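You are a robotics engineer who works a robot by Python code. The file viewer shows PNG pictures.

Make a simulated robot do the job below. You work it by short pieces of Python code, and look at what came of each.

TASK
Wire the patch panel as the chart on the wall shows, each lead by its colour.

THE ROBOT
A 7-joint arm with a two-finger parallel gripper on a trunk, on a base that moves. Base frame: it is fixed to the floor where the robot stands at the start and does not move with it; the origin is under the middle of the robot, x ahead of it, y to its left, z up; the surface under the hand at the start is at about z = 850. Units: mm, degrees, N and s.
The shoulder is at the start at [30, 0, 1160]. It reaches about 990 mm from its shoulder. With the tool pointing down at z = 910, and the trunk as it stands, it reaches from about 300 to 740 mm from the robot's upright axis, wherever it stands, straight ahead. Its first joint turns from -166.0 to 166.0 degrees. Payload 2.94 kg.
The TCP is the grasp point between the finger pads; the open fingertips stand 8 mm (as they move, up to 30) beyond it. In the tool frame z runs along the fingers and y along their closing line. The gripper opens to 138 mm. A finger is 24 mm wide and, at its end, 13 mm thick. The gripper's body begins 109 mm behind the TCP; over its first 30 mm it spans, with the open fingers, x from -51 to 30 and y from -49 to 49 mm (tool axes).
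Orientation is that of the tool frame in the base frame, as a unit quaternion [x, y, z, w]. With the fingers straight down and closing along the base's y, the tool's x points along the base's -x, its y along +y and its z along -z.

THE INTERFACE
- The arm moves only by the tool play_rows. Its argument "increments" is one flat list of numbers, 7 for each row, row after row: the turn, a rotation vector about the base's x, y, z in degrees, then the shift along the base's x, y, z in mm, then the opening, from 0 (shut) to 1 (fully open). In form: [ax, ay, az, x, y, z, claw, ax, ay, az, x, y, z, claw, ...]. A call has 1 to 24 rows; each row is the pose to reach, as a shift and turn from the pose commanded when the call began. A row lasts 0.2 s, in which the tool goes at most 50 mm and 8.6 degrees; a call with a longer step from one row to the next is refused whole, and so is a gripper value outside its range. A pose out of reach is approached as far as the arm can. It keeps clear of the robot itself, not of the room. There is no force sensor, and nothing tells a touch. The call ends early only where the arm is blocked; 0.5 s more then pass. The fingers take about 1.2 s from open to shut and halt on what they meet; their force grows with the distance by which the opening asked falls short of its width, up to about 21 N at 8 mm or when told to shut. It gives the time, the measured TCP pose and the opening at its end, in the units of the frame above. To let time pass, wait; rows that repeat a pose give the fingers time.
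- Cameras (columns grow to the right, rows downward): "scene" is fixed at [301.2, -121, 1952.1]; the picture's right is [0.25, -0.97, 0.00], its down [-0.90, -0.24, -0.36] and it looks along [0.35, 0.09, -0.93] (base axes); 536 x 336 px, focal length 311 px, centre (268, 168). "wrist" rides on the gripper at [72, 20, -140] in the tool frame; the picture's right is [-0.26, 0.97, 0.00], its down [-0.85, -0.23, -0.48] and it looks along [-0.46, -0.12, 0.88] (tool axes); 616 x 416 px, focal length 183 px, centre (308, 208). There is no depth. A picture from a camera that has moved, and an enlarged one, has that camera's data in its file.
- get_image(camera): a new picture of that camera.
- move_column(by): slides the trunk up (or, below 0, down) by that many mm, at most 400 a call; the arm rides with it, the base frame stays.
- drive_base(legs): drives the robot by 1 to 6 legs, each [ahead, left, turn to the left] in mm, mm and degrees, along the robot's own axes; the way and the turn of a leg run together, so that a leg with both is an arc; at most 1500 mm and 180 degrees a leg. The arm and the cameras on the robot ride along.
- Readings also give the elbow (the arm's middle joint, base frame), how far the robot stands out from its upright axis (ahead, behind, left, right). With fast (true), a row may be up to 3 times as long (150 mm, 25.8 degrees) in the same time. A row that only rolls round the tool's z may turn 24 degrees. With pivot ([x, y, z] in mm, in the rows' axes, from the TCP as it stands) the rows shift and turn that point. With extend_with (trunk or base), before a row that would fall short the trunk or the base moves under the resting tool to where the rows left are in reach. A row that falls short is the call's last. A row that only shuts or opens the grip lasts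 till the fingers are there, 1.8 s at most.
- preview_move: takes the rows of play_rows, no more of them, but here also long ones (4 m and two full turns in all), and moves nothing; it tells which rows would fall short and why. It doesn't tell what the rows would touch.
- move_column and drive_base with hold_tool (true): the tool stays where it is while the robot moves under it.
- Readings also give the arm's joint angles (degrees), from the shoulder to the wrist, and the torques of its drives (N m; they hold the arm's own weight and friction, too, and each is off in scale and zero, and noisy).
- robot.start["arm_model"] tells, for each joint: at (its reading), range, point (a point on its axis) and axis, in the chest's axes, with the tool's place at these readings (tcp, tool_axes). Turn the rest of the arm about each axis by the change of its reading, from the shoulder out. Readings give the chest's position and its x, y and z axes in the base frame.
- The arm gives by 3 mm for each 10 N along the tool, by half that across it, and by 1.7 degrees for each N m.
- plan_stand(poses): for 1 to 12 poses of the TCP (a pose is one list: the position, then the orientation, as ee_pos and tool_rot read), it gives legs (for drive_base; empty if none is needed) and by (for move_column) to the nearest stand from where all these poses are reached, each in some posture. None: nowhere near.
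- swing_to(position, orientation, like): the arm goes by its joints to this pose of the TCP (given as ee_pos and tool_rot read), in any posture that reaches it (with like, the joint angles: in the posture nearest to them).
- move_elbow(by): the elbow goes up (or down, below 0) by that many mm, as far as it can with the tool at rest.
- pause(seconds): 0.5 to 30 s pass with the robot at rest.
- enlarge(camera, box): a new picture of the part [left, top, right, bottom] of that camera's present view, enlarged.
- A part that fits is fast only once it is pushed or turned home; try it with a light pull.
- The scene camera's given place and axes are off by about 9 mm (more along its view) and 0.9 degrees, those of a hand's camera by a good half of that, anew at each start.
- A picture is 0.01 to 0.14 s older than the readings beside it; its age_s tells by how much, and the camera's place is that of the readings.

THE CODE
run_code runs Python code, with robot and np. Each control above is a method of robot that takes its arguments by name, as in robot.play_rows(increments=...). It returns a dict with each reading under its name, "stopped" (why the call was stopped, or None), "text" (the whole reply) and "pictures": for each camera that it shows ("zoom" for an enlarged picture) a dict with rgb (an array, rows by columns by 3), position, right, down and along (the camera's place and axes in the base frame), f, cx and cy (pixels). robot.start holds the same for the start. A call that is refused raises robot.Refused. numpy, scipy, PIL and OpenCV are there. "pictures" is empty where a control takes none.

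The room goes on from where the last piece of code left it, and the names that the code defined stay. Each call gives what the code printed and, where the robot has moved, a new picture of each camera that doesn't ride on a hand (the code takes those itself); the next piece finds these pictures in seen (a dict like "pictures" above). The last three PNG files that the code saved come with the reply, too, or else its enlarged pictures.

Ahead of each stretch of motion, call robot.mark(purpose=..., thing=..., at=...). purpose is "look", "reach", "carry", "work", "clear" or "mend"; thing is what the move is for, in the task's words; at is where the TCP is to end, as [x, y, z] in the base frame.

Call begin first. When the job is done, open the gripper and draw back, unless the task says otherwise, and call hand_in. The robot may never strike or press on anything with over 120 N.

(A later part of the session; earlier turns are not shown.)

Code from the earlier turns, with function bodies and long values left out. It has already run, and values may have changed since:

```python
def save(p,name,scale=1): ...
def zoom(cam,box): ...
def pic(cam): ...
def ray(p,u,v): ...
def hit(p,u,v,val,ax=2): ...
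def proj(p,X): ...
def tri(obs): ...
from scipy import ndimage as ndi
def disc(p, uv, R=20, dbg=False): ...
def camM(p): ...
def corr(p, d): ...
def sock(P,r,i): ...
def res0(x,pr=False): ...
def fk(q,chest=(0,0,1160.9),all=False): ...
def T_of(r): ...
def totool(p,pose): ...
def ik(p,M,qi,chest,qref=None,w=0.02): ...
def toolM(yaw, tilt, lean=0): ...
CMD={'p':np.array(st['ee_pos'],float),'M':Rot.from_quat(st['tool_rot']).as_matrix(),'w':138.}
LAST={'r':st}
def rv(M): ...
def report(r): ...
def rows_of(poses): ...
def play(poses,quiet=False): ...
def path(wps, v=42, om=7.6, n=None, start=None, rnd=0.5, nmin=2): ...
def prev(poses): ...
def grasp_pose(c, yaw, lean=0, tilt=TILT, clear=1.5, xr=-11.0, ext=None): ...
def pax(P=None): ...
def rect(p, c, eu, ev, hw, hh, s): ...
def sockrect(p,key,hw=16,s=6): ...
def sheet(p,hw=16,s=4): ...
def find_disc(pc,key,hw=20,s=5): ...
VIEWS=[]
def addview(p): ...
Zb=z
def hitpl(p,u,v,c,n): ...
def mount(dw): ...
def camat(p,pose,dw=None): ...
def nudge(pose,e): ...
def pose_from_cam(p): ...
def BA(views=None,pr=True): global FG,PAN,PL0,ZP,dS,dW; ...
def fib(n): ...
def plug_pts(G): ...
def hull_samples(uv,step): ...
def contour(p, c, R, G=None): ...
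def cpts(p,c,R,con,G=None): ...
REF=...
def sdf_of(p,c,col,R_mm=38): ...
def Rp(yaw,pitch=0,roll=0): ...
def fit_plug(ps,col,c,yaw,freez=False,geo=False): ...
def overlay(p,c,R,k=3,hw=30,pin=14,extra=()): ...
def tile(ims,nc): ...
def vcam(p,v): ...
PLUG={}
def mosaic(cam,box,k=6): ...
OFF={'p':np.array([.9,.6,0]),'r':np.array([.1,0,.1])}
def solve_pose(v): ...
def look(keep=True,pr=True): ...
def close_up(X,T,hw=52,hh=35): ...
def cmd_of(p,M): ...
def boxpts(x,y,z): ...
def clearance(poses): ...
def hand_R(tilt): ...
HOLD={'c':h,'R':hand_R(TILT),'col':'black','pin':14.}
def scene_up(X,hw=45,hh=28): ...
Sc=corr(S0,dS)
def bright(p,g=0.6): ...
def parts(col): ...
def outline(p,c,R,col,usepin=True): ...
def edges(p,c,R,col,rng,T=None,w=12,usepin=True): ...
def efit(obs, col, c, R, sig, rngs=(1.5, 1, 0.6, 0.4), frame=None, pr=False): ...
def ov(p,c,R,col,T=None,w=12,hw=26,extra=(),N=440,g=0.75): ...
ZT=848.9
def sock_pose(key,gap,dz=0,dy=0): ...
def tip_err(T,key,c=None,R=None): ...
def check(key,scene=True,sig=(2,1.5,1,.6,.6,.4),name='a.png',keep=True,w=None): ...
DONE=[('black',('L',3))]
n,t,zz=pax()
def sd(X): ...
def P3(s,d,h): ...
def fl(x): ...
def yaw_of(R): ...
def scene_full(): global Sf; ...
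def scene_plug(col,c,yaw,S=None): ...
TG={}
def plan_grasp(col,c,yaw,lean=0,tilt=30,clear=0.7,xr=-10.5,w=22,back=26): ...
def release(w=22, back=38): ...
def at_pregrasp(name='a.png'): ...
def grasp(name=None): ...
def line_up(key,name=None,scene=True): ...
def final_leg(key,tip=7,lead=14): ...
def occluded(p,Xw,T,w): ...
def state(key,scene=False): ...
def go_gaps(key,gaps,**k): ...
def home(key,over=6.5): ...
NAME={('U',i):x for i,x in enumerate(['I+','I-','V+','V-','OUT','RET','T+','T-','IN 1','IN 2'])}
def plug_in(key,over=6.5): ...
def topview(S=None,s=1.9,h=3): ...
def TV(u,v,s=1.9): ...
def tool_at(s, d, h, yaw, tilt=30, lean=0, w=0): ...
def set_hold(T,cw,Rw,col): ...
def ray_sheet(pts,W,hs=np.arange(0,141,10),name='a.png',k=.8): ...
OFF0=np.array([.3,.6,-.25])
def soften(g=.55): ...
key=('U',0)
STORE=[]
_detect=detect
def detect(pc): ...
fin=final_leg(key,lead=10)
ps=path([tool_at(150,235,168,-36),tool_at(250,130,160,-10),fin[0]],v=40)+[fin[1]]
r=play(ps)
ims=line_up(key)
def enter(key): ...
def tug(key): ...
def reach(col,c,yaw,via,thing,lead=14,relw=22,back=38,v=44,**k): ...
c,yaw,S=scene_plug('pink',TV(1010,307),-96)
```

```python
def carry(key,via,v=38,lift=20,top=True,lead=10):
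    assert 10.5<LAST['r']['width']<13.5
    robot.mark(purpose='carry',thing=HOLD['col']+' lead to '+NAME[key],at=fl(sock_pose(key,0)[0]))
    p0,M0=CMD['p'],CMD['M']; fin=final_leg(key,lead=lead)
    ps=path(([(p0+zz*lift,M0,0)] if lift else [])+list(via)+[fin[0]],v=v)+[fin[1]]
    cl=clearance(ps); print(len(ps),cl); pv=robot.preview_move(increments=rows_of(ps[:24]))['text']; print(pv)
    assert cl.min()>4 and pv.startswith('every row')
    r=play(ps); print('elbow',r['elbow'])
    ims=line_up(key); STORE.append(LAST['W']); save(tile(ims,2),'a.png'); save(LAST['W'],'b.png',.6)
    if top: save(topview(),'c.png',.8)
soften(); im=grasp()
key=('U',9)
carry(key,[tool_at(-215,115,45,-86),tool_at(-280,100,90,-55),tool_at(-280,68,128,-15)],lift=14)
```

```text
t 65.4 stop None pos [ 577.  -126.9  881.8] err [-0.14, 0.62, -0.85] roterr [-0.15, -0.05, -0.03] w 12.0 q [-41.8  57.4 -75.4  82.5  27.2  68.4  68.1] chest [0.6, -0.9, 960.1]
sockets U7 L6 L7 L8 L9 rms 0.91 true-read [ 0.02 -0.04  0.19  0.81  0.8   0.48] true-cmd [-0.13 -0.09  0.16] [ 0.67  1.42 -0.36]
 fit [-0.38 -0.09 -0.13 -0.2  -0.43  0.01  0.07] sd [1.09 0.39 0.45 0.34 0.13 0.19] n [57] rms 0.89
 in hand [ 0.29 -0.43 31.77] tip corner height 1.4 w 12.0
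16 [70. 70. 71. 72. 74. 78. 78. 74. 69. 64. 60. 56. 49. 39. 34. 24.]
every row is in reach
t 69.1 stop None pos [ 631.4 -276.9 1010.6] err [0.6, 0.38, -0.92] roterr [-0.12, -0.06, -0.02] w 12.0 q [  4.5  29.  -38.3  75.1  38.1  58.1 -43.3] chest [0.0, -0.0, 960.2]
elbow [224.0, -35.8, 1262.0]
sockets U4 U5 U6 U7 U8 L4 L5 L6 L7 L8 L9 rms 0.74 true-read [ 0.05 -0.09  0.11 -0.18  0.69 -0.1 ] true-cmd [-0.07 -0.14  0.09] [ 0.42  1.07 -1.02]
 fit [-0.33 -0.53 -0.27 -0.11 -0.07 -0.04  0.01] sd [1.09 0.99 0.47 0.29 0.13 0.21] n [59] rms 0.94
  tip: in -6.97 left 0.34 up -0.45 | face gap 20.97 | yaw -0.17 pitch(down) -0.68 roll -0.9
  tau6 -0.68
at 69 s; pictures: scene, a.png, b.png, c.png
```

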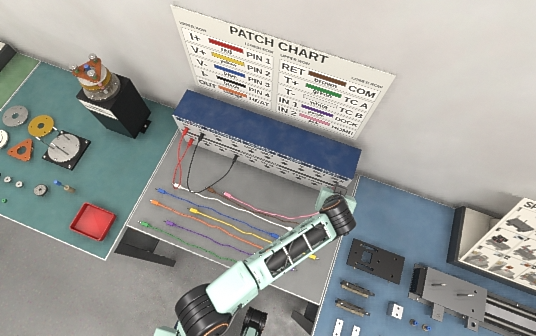

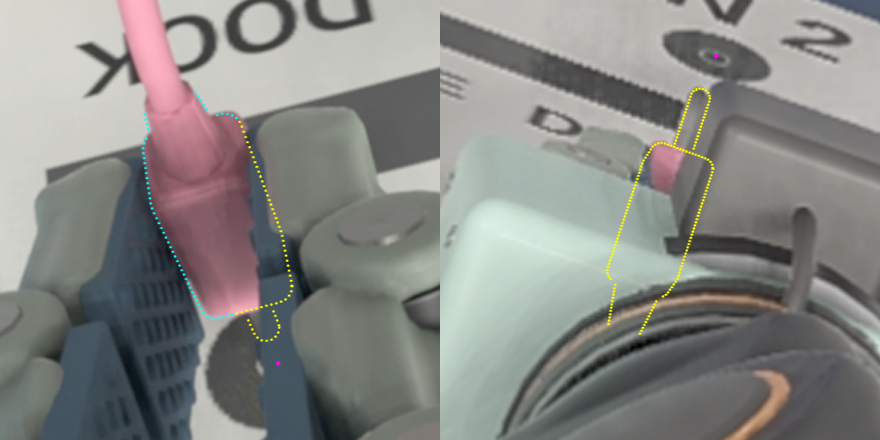

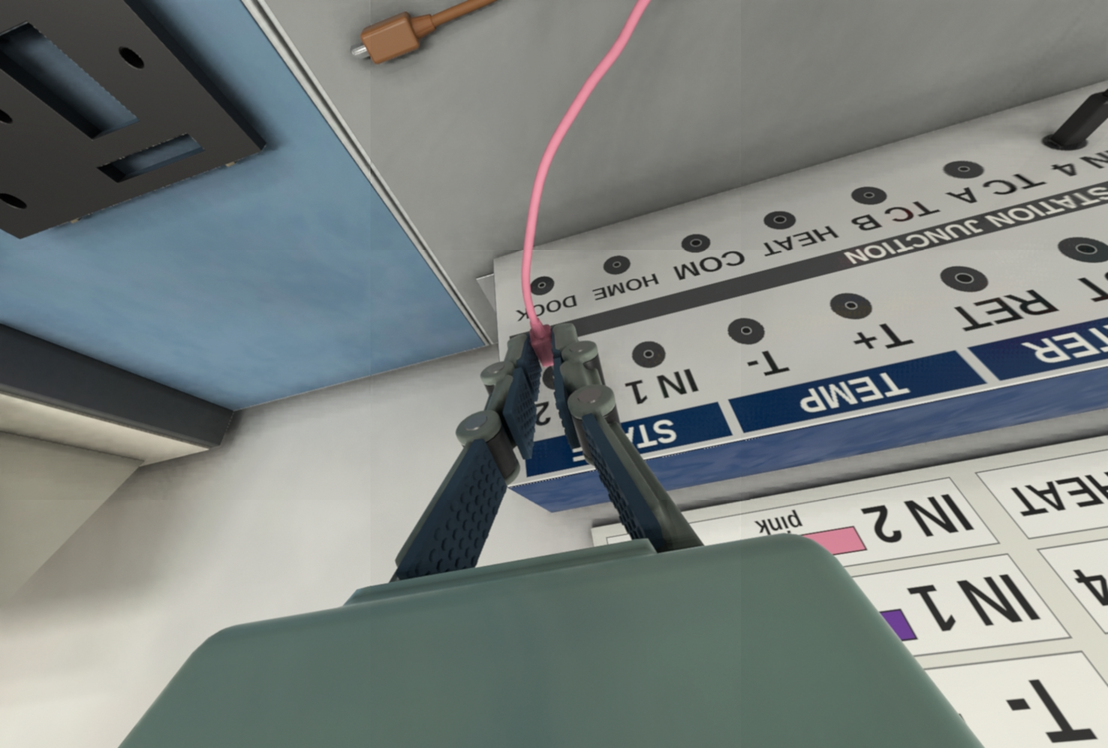

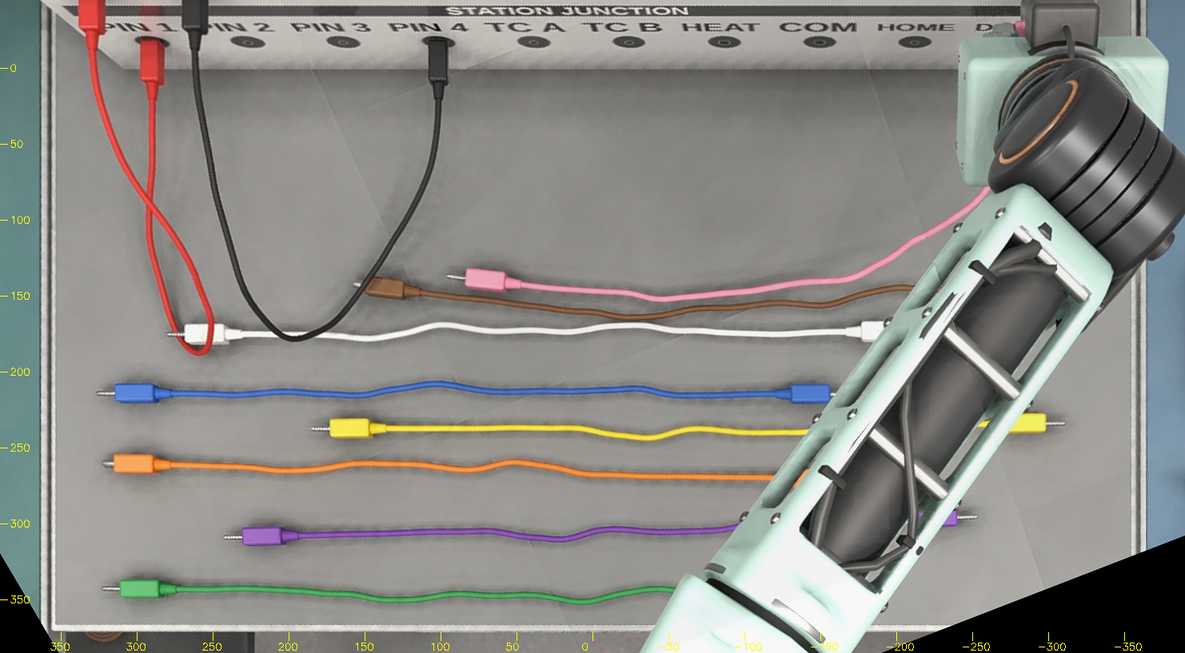

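```python
plug_in(key)
save(topview(),'c.png',.8)
```

```text
tip: in -6.97 left 0.34 up -0.45 | face gap 20.97 | yaw -0.17 pitch(down) -0.68 roll -0.9
  tip: in -1.58 left -0.06 up -0.48 | face gap 15.58 | yaw -0.21 pitch(down) 0.02 roll -0.6
  tip: in 3.39 left -0.34 up 0.77 | face gap 10.61 | yaw 0.24 pitch(down) -0.47 roll -1.2
  lag 1.0 push 2.0 N slip [-0.03  0.01  0.03] w 12.0
  tip: in 13.57 left -0.16 up 0.54 | face gap 0.43 | yaw 0.47 pitch(down) 0.32 roll -0.9
  lag 6.6 push 9.9 N slip [0.05 0.09 0.03] w 12.0
  tip: in 13.51 left -0.17 up 0.65 | face gap 0.49 | yaw 0.38 pitch(down) -0.90 roll -1.1
  lag -1.9 push -5.7 N slip [0.03 0.08 0.03] w 12.0
HOLDS
at 72 s; pictures: scene, a.png, c.png
```

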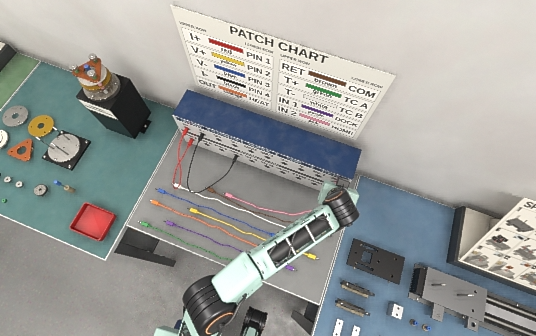

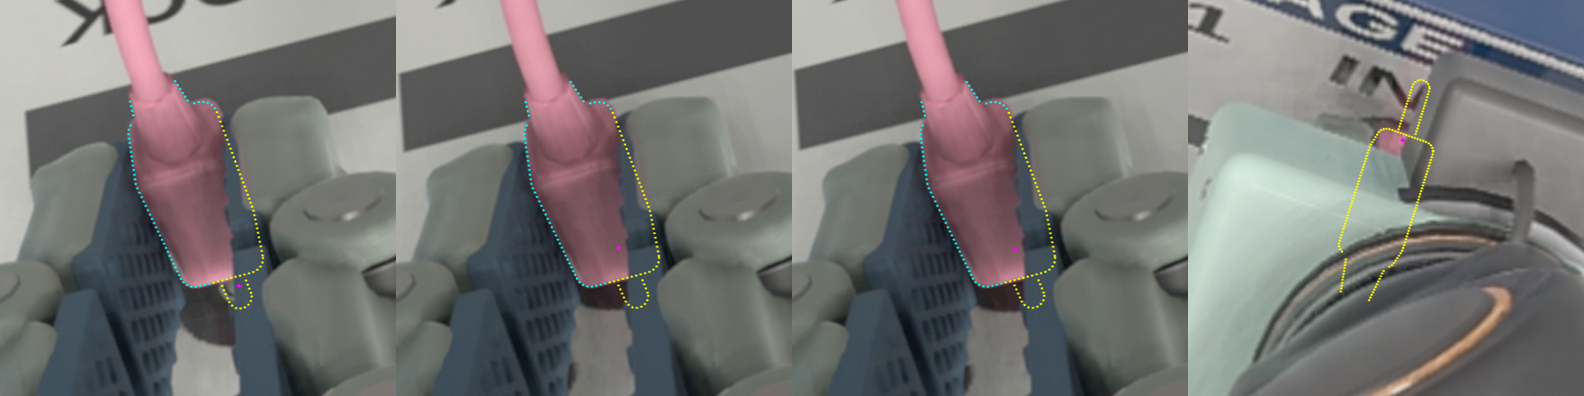

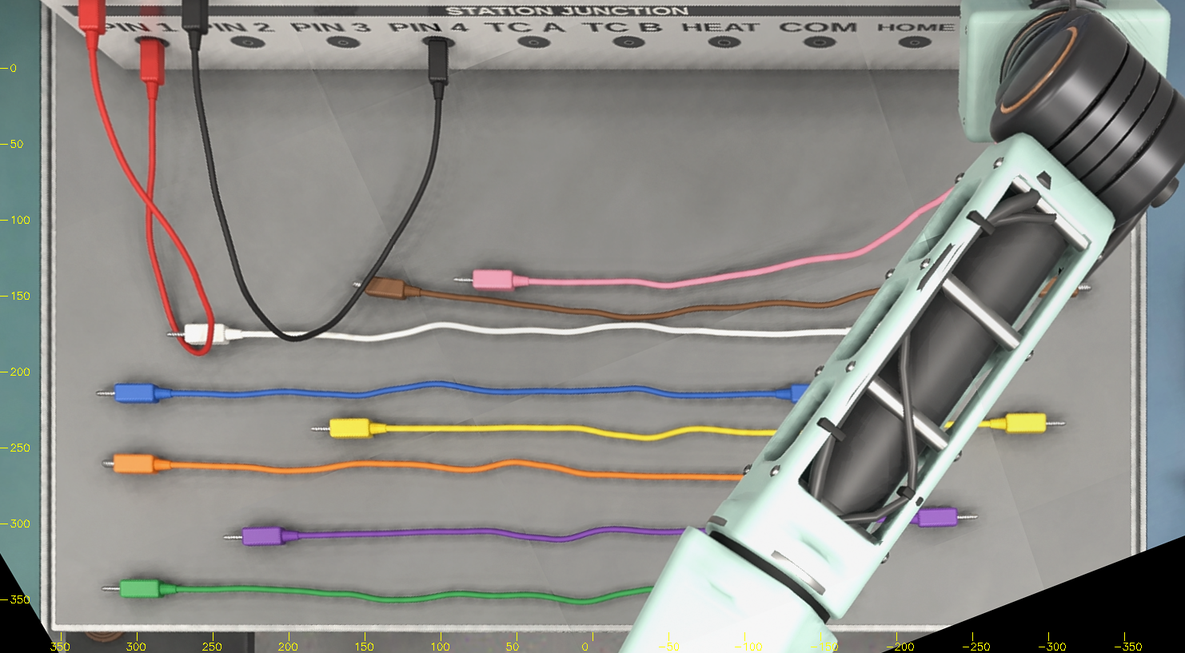

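```python
c,yaw,S=scene_plug('pink',TV(493/.8,280/.8),84)
reach('pink',c,yaw,[tool_at(-200,85,165,6),tool_at(-60,125,115,50),tool_at(20,138,70,78)],'pink lead, other plug',clear=4.2,xr=-10,w=21)
```

```text
fit [ 0.    0.    0.59 -0.29  0.13 -0.   -0.05] sd [0.05 0.05 0.57 0.17 0.09 0.05] n [132] rms 0.67
 plug pink [575.94  65.43 854.7 ] yaw 83.2 sd [ 64.43 140.38   5.8 ]
15 [ 14.  37.  57.  70.  75.  80.  85.  91.  96. 101. 101.  96.  92.  92.  92.]
every row is in reach
t 76.7 stop None pos [571.8  37.6 907.2] err [-0.57, 0.19, -0.65] roterr [-0.11, 0.05, -0.25] w 21.1 q [  -1.2   29.4  -16.5   86.3   39.6   73.6 -110.8] chest [0.1, -1.2, 961.2]
elbow [238.9, -5.4, 1255.8]
sockets U4 L2 L4 L5 rms 0.63 true-read [-0.01 -0.03  0.03  0.07 -0.83  0.23] true-cmd [-0.13  0.02 -0.22] [-0.51 -0.64 -0.42]
 fit [ 0.   -0.   -0.07 -0.35 -0.03  0.    0.13] sd [0.05 0.05 0.28 0.15 0.05 0.05] n [100] rms 0.63
 plug [575.93  65.07 854.7 ] yaw 83.1 moved [-0.01 -0.35  0.  ]
at 77 s; pictures: scene, a.png, b.png
```

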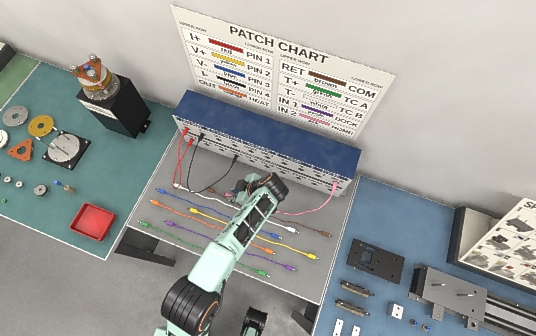

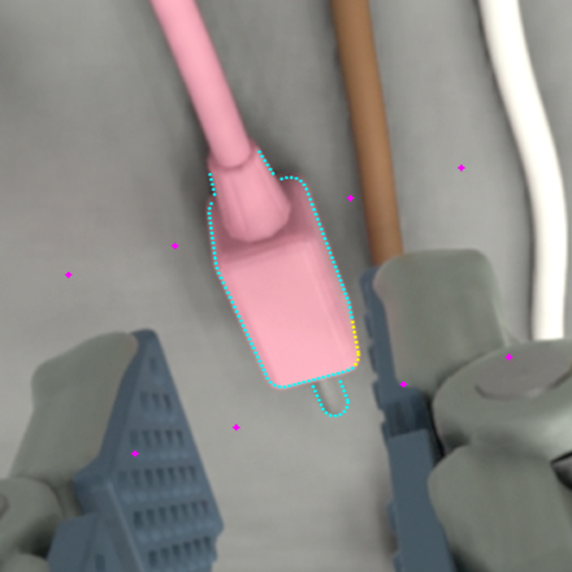

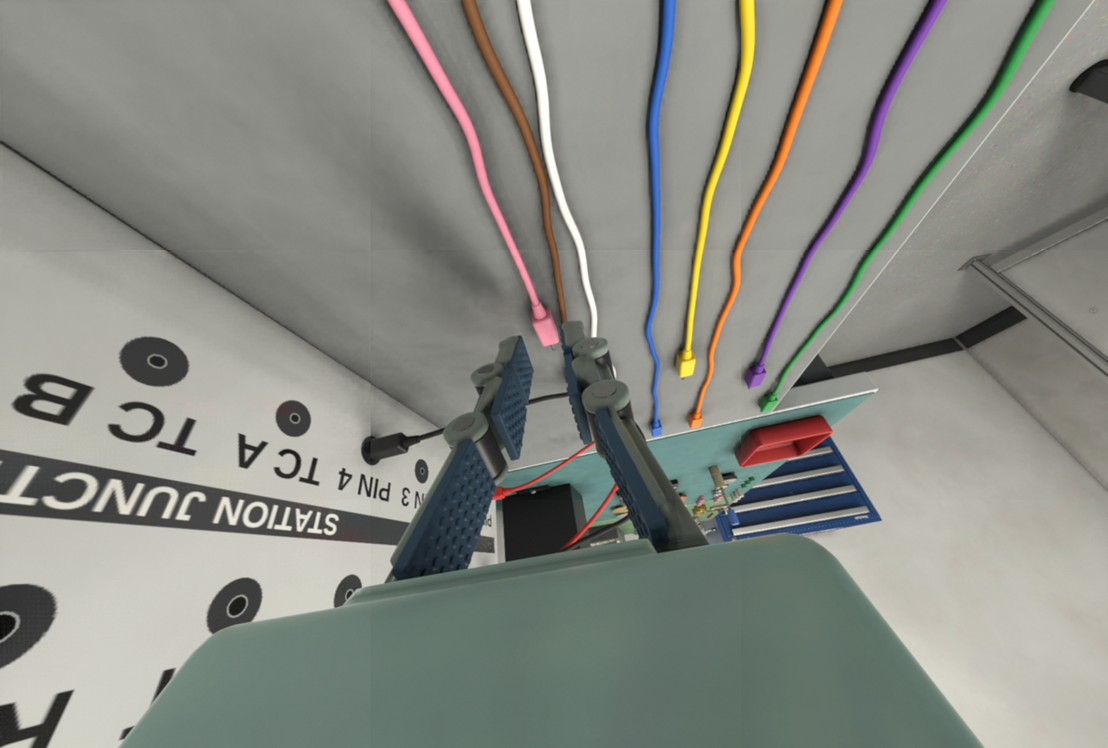

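```python
soften(); im=grasp()
key=('L',8)
carry(key,[tool_at(25,105,70,58),tool_at(-60,62,88,15),tool_at(-165,50,70,-4)],lift=18)
```

```text
t 78.5 stop None pos [575.8  51.3 884.7] err [1.47, 0.65, -0.72] roterr [-0.24, 0.09, 0.1] w 12.1 q [  -3.    31.1  -16.9   87.5   41.    71.2 -112. ] chest [0.1, -1.2, 960.8]
sockets L2 L4 L5 rms 0.83 true-read [-0.01 -0.01  0.01 -0.97 -1.    0.94] true-cmd [-0.25  0.08  0.11] [ 0.5  -0.35  0.22]
 fit [-0.19 -0.06  0.4   0.21 -0.28  0.05  0.11] sd [1.14 0.39 0.43 0.31 0.11 0.19] n [64] rms 0.98
 in hand [ 2.37 -0.28 34.26] tip corner height 4.7 w 12.1
16 [90. 85. 79. 74. 72. 70. 63. 56. 50. 45. 42. 39. 37. 35. 34. 24.]
every row is in reach
t 82.2 stop None pos [ 638.2 -215.9  931.1] err [0.3, 1.78, 1.33] roterr [-0.22, -0.0, 0.25] w 12.1 q [ -5.3  29.  -39.5  89.1  40.9  44.7 -43.9] chest [0.0, -1.2, 961.1]
elbow [229.0, -2.5, 1262.0]
sockets U5 U6 U7 U8 L4 L5 L6 L7 L9 rms 0.75 true-read [-0.03 -0.04 -0.06 -0.06  0.25 -0.73] true-cmd [-0.24 -0.05  0.18] [0.23 2.03 0.6 ]
 fit [-0.13 -0.42  0.51 -0.15  0.04 -0.05  0.03] sd [1.07 0.96 0.4  0.28 0.1  0.21] n [65] rms 0.85
  tip: in -7.33 left 1.70 up 1.05 | face gap 21.33 | yaw 0.70 pitch(down) -0.49 roll -0.6
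  tau6 -0.69
at 82 s; pictures: scene, a.png, b.png, c.png
```

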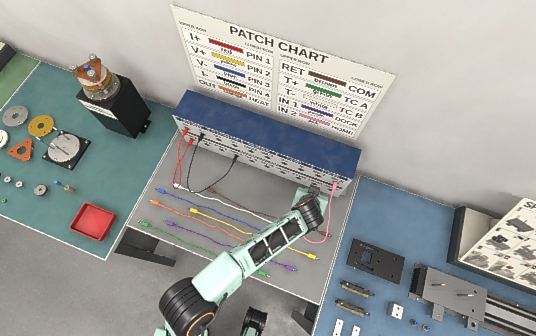

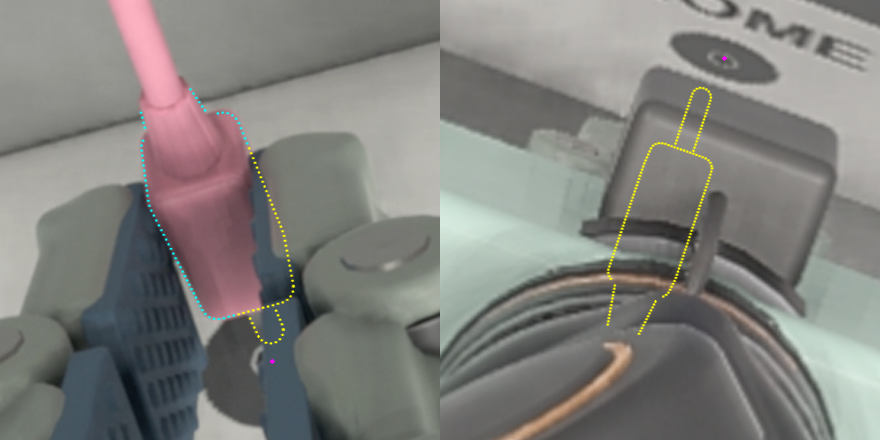

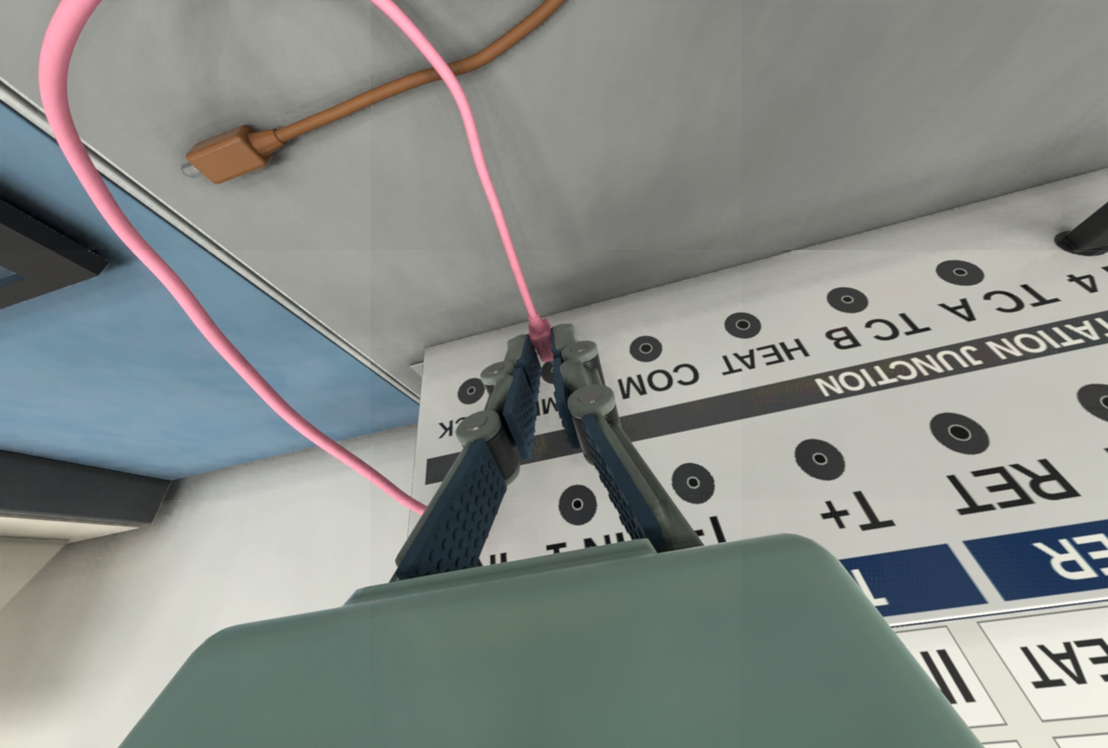

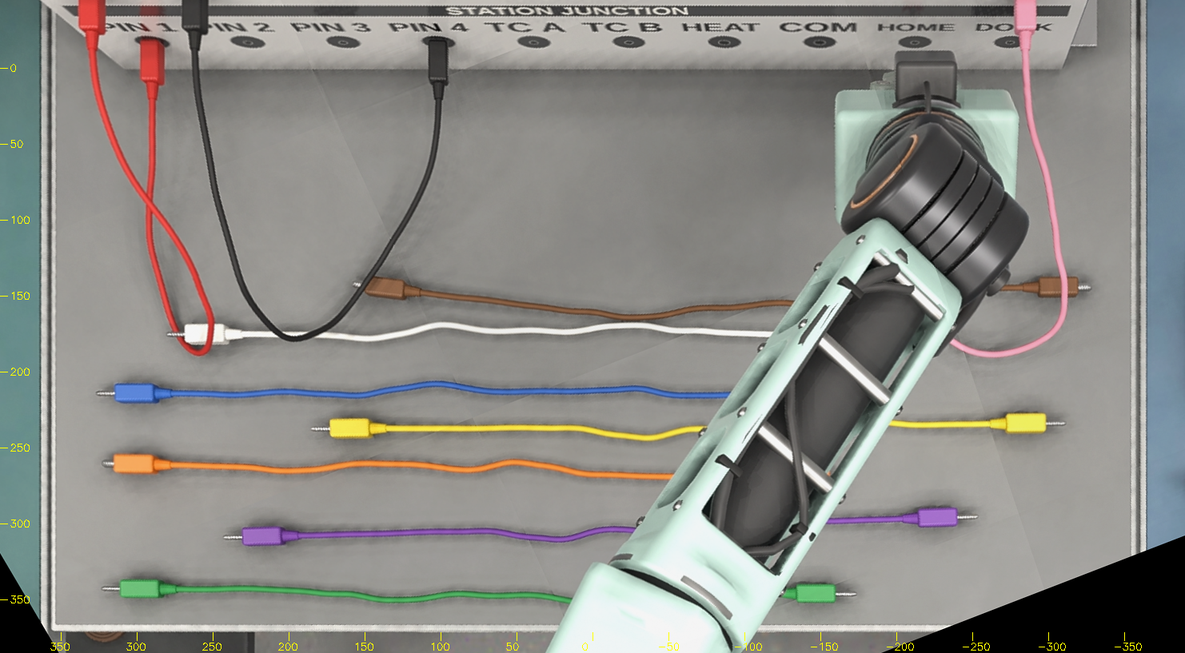

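```python
plug_in(key)
save(LAST['W'],'b.png',.6); save(topview(),'c.png',.8)
def tri_cable(pts,col,W=None):
    W=W or LAST['W']; g=W['rgb'].astype(float); gm=g.mean(2)
    if col=='black': m=gm<62
    elif col=='white': m=(gm>205)
    else:
        ch=g-gm[...,None]; ref=np.array(REF[col],float); ref-=ref.mean(); a=ch@(ref/np.linalg.norm(ref)); m=(a>18)&(a/(np.linalg.norm(ch,axis=2)+1e-6)>.93)
    for (u,v) in pts:
        X=P3(390-u/1.9,v/1.9-45,3); o=Sf['position']; hs=np.arange(0,160,.5); Y=X+(o-X)*((hs-3)/(o[2]-X[2]))[:,None]; q=proj(W,Y).astype(int)
        ok=(q[:,0]>=0)&(q[:,0]<1848)&(q[:,1]>=0)&(q[:,1]<1248); h_=np.zeros(len(hs),bool); h_[ok]=m[q[ok,1],q[ok,0]]
        lab,k=ndi.label(h_); print((u,v),[np.round(sd(Y[lab==i].mean(0))).tolist() for i in range(1,k+1)])
```

```text
tip: in -7.33 left 1.70 up 1.05 | face gap 21.33 | yaw 0.70 pitch(down) -0.49 roll -0.6
  tip: in -2.53 left -0.20 up 0.24 | face gap 16.53 | yaw -0.28 pitch(down) 0.10 roll -0.3
  tip: in 3.61 left 0.17 up 0.70 | face gap 10.38 | yaw 0.39 pitch(down) -0.96 roll -0.2
  lag 0.9 push 2.7 N slip [ 0.11 -0.06  0.06] w 12.1
  tip: in 13.98 left -0.04 up 0.37 | face gap 0.02 | yaw 0.01 pitch(down) -0.08 roll 0.5
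  lag 6.2 push 12.4 N slip [ 0.21 -0.09  0.07] w 12.1
  tip: in 13.88 left -0.02 up 0.51 | face gap 0.12 | yaw -0.04 pitch(down) -1.23 roll 0.5
  lag -2.3 push -0.5 N slip [ 0.11 -0.03  0.08] w 12.1
HOLDS
at 86 s; pictures: scene, a.png, b.png, c.png
```

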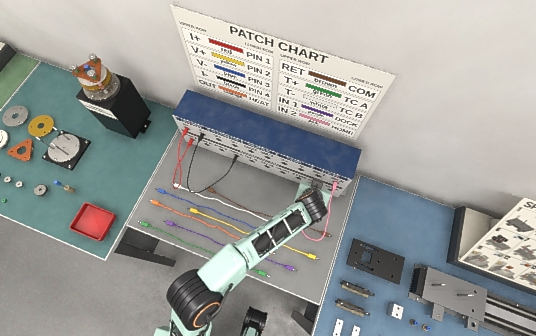

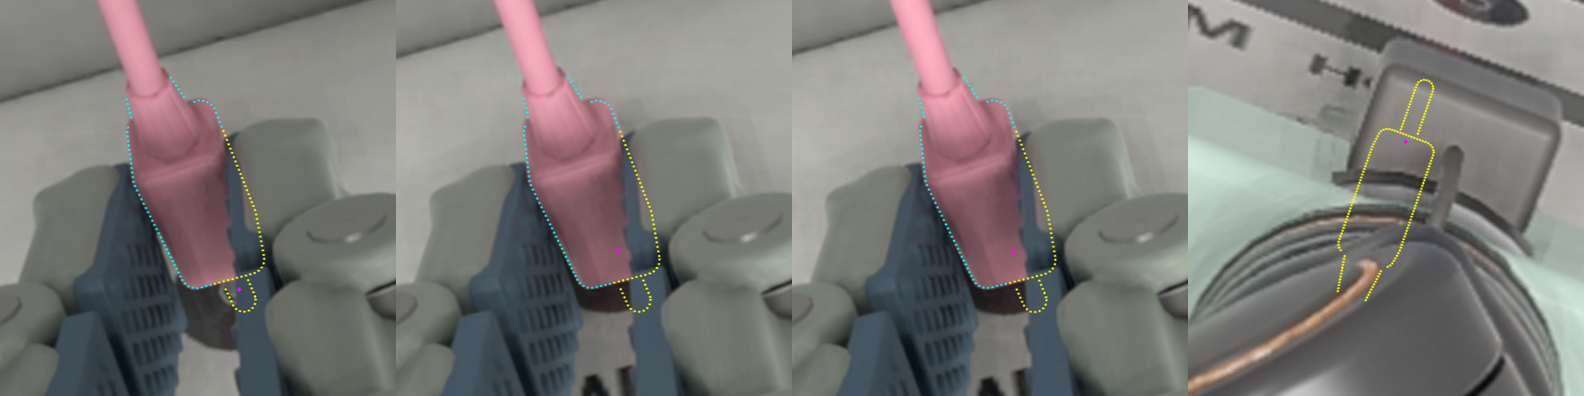

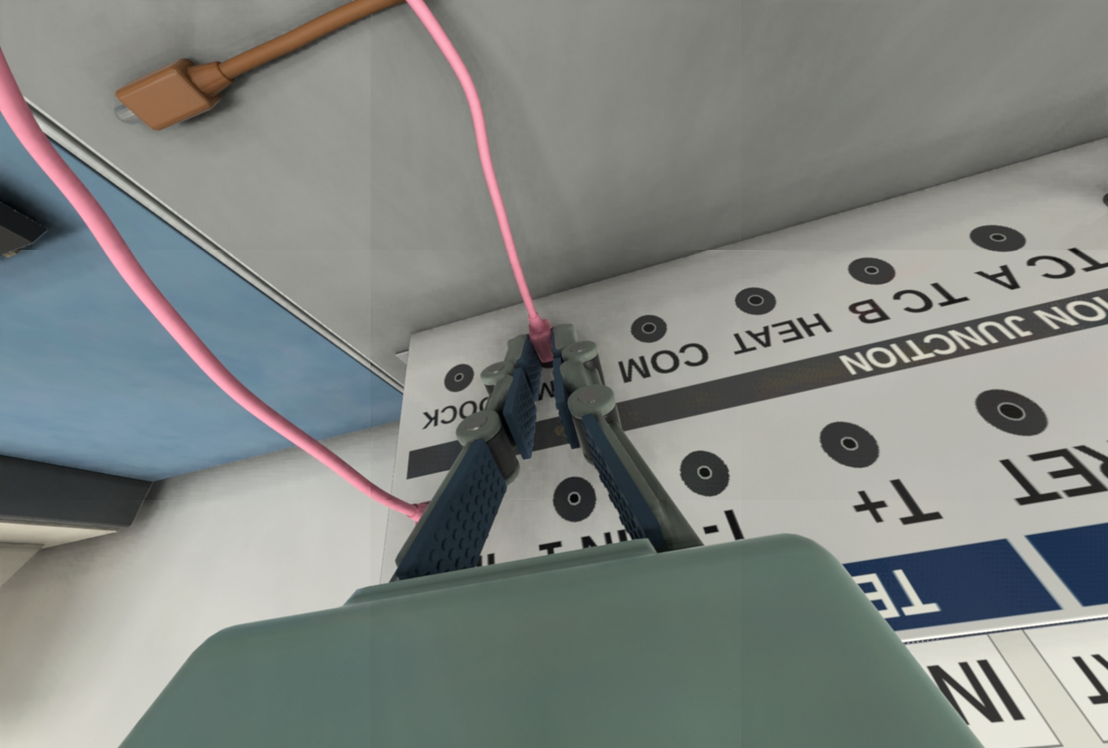

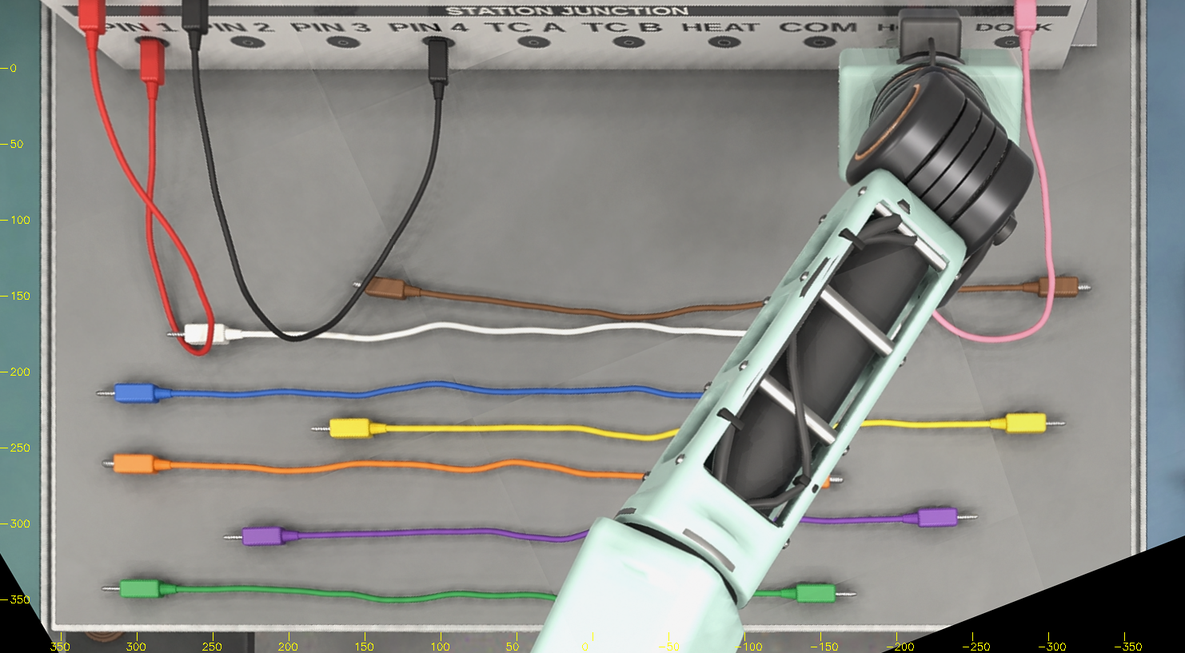

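```python
tv=topview(); save(tv[200:480,250:620],'a.png',3)
tri_cable([(540,215),(520,262),(500,295),(484,320),(466,348),(450,368),(430,390)],'black',STORE[0])
c,yaw,S=scene_plug('brown',TV(482,360),78)
save(ov(S,c,Rp(yaw),'brown',hw=45),'b.png',1.5)
```

```text
(540, 215) [[97.0, 78.0, 38.0]]
(520, 262) [[117.0, 92.0, 0.0], [110.0, 100.0, 28.0]]
(500, 295) [[126.0, 111.0, 7.0], [125.0, 112.0, 12.0], [122.0, 115.0, 20.0], [121.0, 115.0, 24.0]]
(484, 320) [[131.0, 127.0, 17.0], [130.0, 128.0, 21.0]]
(466, 348) [[144.0, 139.0, 7.0], [141.0, 141.0, 15.0], [138.0, 144.0, 27.0]]
(450, 368) [[151.0, 150.0, 11.0], [145.0, 155.0, 33.0]]
(430, 390) [[160.0, 163.0, 17.0], [153.0, 168.0, 37.0], [148.0, 171.0, 54.0]]
 fit [-0.    0.   -0.78  0.89  0.54 -0.   -0.16] sd [0.05 0.05 0.56 0.25 0.11 0.05] n [131] rms 1.09
 plug brown [578.39 137.33 854.7 ] yaw 75.6 sd [136.19 145.53   5.8 ]
at 86 s; pictures: a.png, b.png
```

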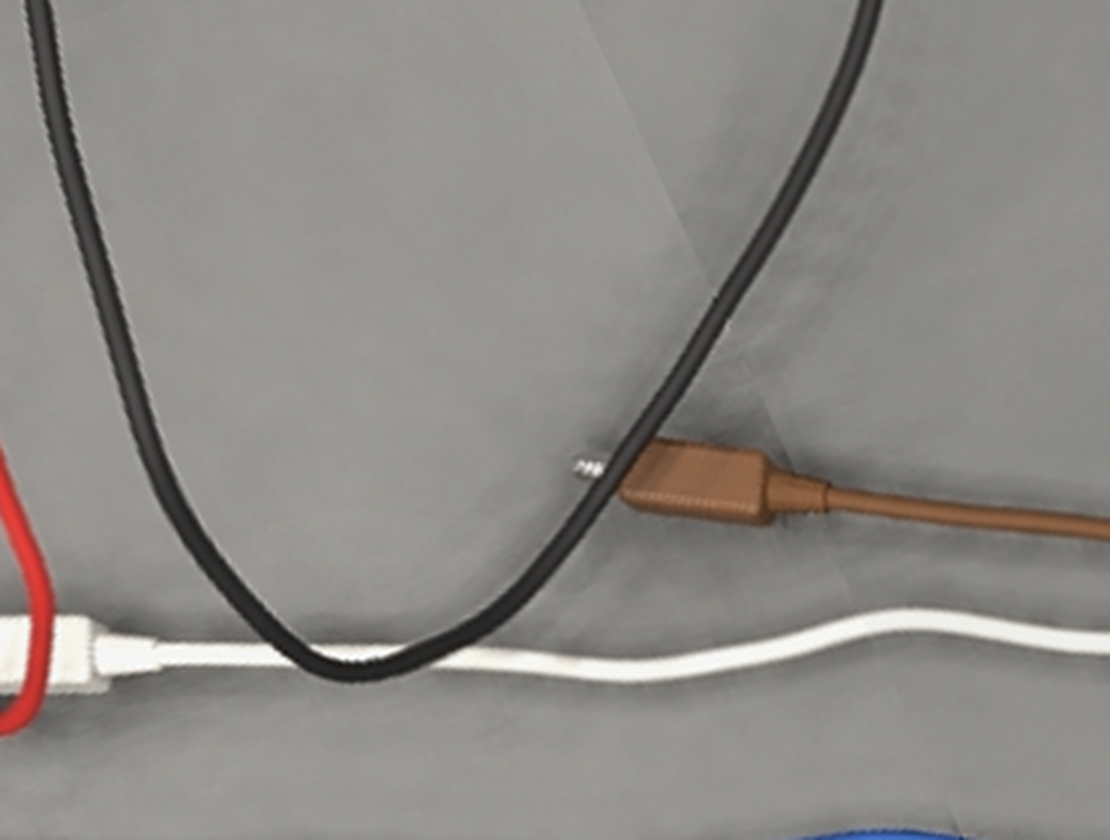

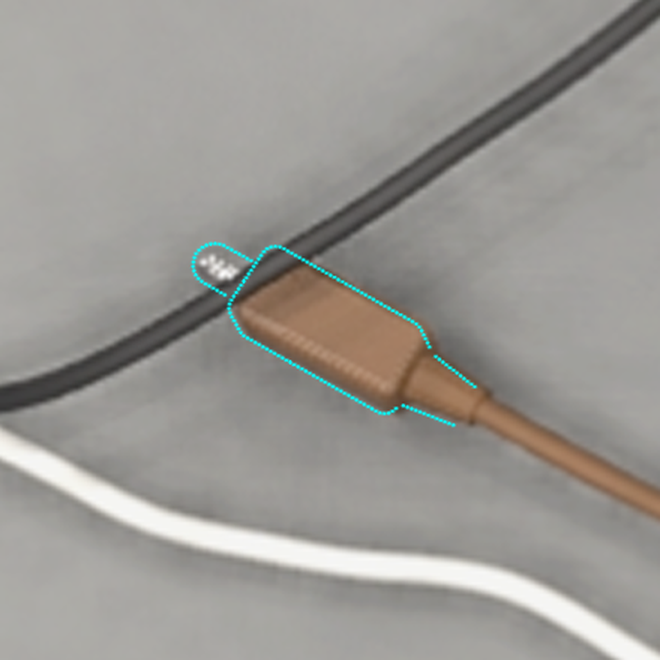

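```python
def reach2(col,c,yaw,via,thing,behind=34,up=5,relw=22,back=38,v=44,**k):
    prevcol,prevkey=DONE[-1]; op,bk=release(relw,back)
    gp,gM=plan_grasp(col,c,yaw,**k); w=TG['w']; X=Rp(yaw)[:,0]; pre=gp-X*behind+zz*up-OFF0
    ps=path([bk]+[(p,M,w) for p,M,_ in via]+[(pre-gM[:,2]*26,gM,w),(pre,gM,w)],start=op[0],v=v)
    cl=clearance(ps); print(len(ps),cl); pv=robot.preview_move(increments=rows_of((op+ps)[:24]))['text']; print(pv)
    assert cl.min()>4 and pv.startswith('every row')
    robot.mark(purpose='clear',thing=prevcol+' lead in '+NAME[prevkey],at=fl(bk[0]))
    play(op,quiet=True)
    robot.mark(purpose='reach',thing=thing,at=fl(gp))
    r=play(ps); print('elbow',r['elbow'])
    im=at_pregrasp(); STORE.append(LAST['W']); save(im,'a.png',1.6); save(LAST['W'],'b.png',.6)
reach2('brown',c,77,[tool_at(-150,85,95,8),tool_at(-20,130,80,52)],'brown lead, left plug',clear=4.0,xr=-10,w=22,up=7)
```

```text
14 [ 13.  36.  57.  70.  76.  82.  88.  95. 102. 103. 103. 104. 105. 104.]
every row is in reach
t 89.5 stop None pos [567.   89.2 891.5] err [-0.15, -0.16, -0.63] roterr [0.0, -0.06, 0.05] w 21.9 q [  -8.5   26.8  -17.7   93.7   42.6   64.6 -104.6] chest [0.6, 0.0, 959.4]
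elbow [221.2, 20.7, 1267.4]
sockets L2 L4 rms 0.63 true-read [-0.01  0.1  -0.    0.48 -0.31 -0.76] true-cmd [-0.    0.04  0.04] [ 0.32 -0.47 -1.39]
 fit [ 0.    0.   -0.31 -0.79 -0.2  -0.   -0.04] sd [0.05 0.05 0.45 0.28 0.11 0.05] n [51] rms 0.80
 plug [578.41 136.51 854.7 ] yaw 76.7 moved [ 0.02 -0.82 -0.  ]
at 89 s; pictures: scene, a.png, b.png
```

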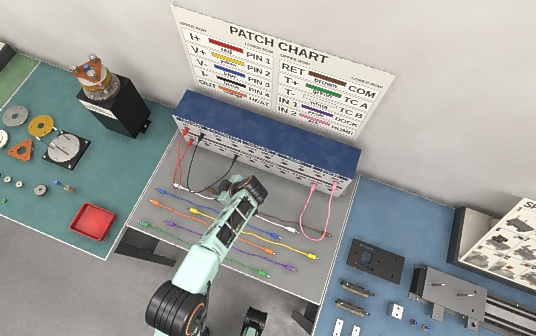

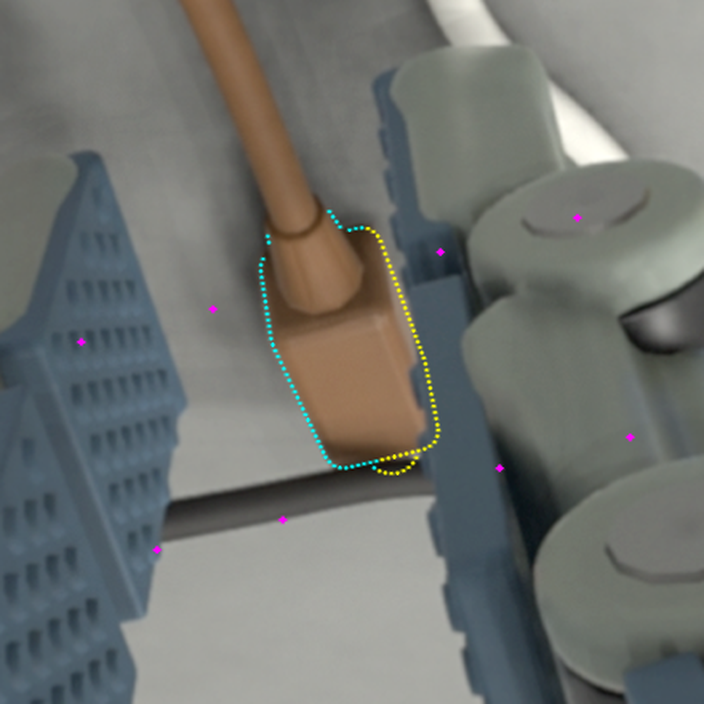

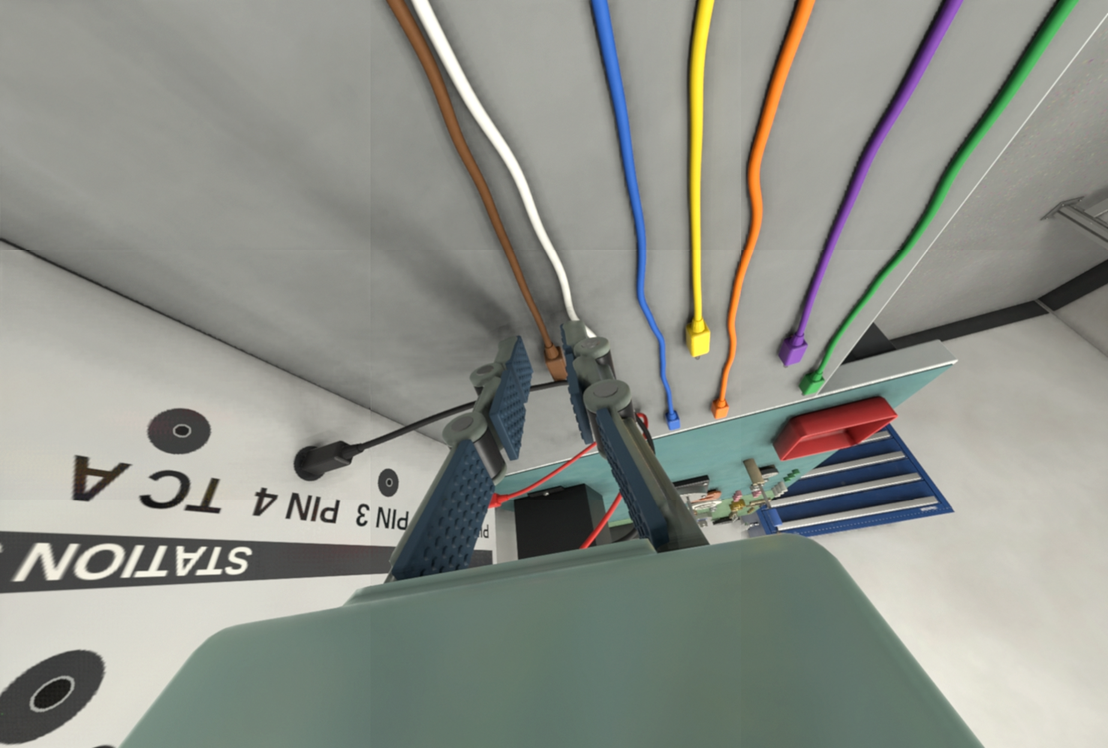

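```python
def grasp(rows=None):
    cp,cM=cmd_of(TG['gp'],TG['gM']); col=TG['col']
    r=play((rows or path([(cp,cM,TG['w'])],v=14,nmin=3))+[(cp,cM,0)]); w=r['width']
    T,Wf=look(); Zp=close_up(TG['c'],T,52,35)
    c0=TG['c'].copy(); R0=Rp(yaw_of(TG['gM']@toolM(0,TG['tilt']).T)); hy=(c0-T[0])@T[1][:,1]
    if not TG['lean']: c0-=R0[:,1]*hy
    c,R=efit([(Zp,T,w,False)],col,c0,R0,[1.5,.4,1,.8,.8,.2],rngs=(1,.6,.4),pr=True)
    set_hold(T,c,R,col); print(' in hand',HOLD['c'],'tip corner height %.1f'%((T[0]+T[1]@[12,0,30])[2]-ZT),'w',w)
    return ov(Zp,c,R,col,T,w)
plan_grasp('brown',TG['c'],TG['yaw'],clear=2.2,xr=-10.5,w=19); OFF['p']=np.array([.3,-.1,-.5])
cp,cM=cmd_of(TG['gp'],TG['gM']); X=Rp(TG['yaw'])[:,0]
im=grasp([(cp-X*25+zz*4,cM,19),(cp-X*15+zz*.8,cM,19),(cp-X*6,cM,19),(cp,cM,19)])
save(im,'a.png',1.6); save(LAST['W'],'b.png',.6)
# heater pin size from an earlier side view
Wq=STORE[0]; cb,Rb=efit([(Wq,None,0,False)],'brown',TG['c'],Rp(TG['yaw']),[.05,.05,2,1,1,.1],pr=True)
save(np.hstack([ov(Wq,cb,Rb,'brown'),ov(vcam(Zb,VIEWS[2]),*efit([(vcam(Zb,VIEWS[2]),None,0,False)],'brown',np.array([579.4,136.9,854.6]),Rp(84),[.05,.05,2,1,1,.1]),'brown'),ov(Sc,*efit([(Sc,None,0,False)],'brown',PLUG[('brown',1)][0],Rp(-95.5),[.05,.05,2,2,2,.1]),'brown')]),'c.png')
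```

```text
t 91.0 stop None pos [575.8 122.3 884.2] err [1.17, 0.39, 0.62] roterr [-0.04, 0.17, 0.02] w 12.0 q [ -11.1   27.9  -16.3   93.    42.9   61.9 -101.2] chest [0.6, -0.1, 959.4]
sockets L1 L2 L4 rms 0.64 true-read [-0.04  0.05 -0.06 -0.44 -0.22 -0.54] true-cmd [-0.07  0.21 -0.04] [0.73 0.17 0.08]
 fit [-0.99 -0.09  0.    0.19 -0.36  0.04  0.04] sd [1.24 0.39 0.44 0.37 0.12 0.19] n [49] rms 0.77
 in hand [ 1.46 -0.36 32.52] tip corner height 2.8 w 12.0
 fit [ 0.   -0.    0.22  0.14 -0.15  0.    0.02] sd [0.05 0.05 0.22 0.13 0.05 0.1 ] n [118] rms 0.79
at 91 s; pictures: scene, a.png, b.png, c.png
```

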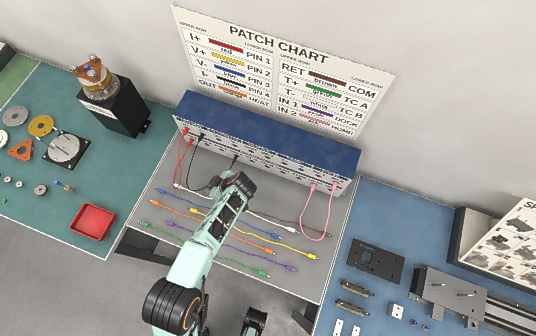

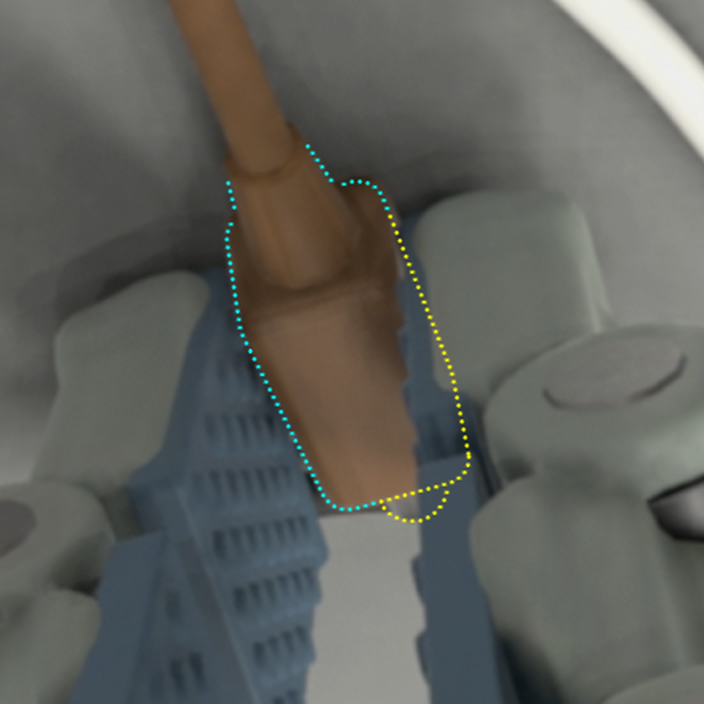

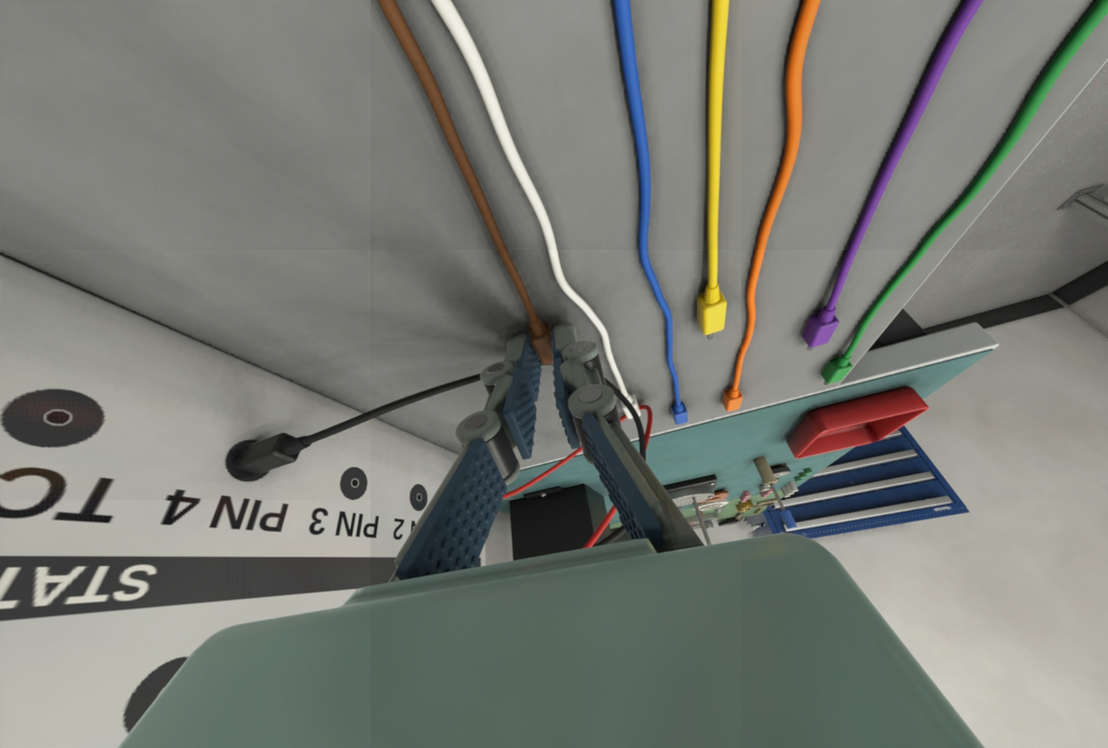

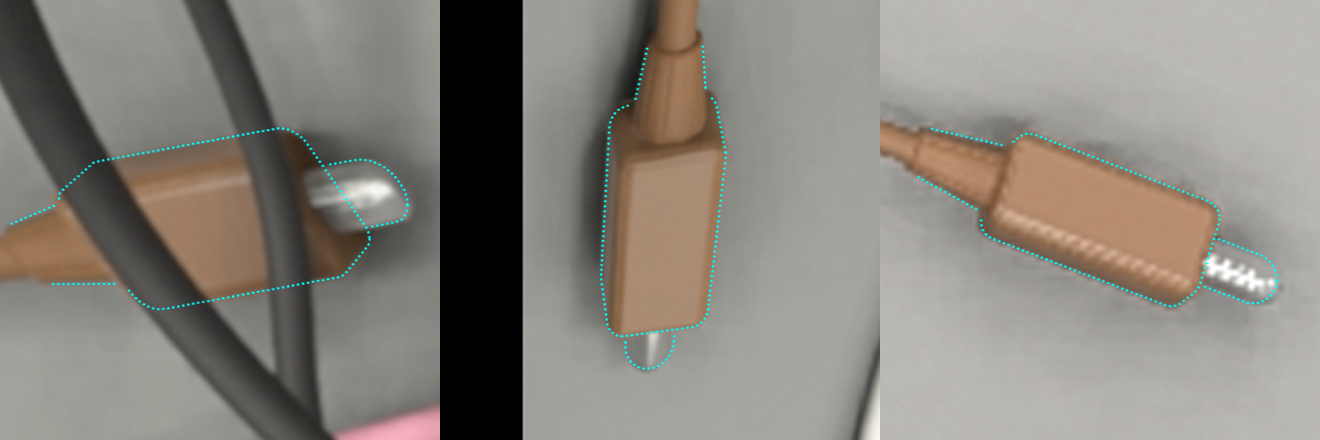

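```python
key=('U',5)
robot.mark(purpose='carry',thing='brown lead to RET',at=fl(sock_pose(key,0)[0]))
p0,M0=CMD['p'],CMD['M']
ps=path([(p0-X*24+zz*7,M0,0),tool_at(104,148,70,76),tool_at(122,140,160,74),tool_at(188,132,195,66)],v=36)
print(len(ps),clearance(ps)); prev(ps); r=play(ps); print(r['elbow'])
save(topview(),'c.png',.8)
```

```text
9 [102. 103. 103. 111. 116. 114. 115. 112. 110.]
every row is in reach
t 93.3 stop None pos [ 589.7  176.  1068.3] err [-2.03, 1.11, -1.16] roterr [0.2, -0.3, 0.01] w 12.0 q [-19.6  20.9 -19.7  72.7  35.2  75.5 -69.5] chest [-0.4, 0.2, 961.3]
[181.6, 42.2, 1284.1]
at 94 s; pictures: scene, c.png
```

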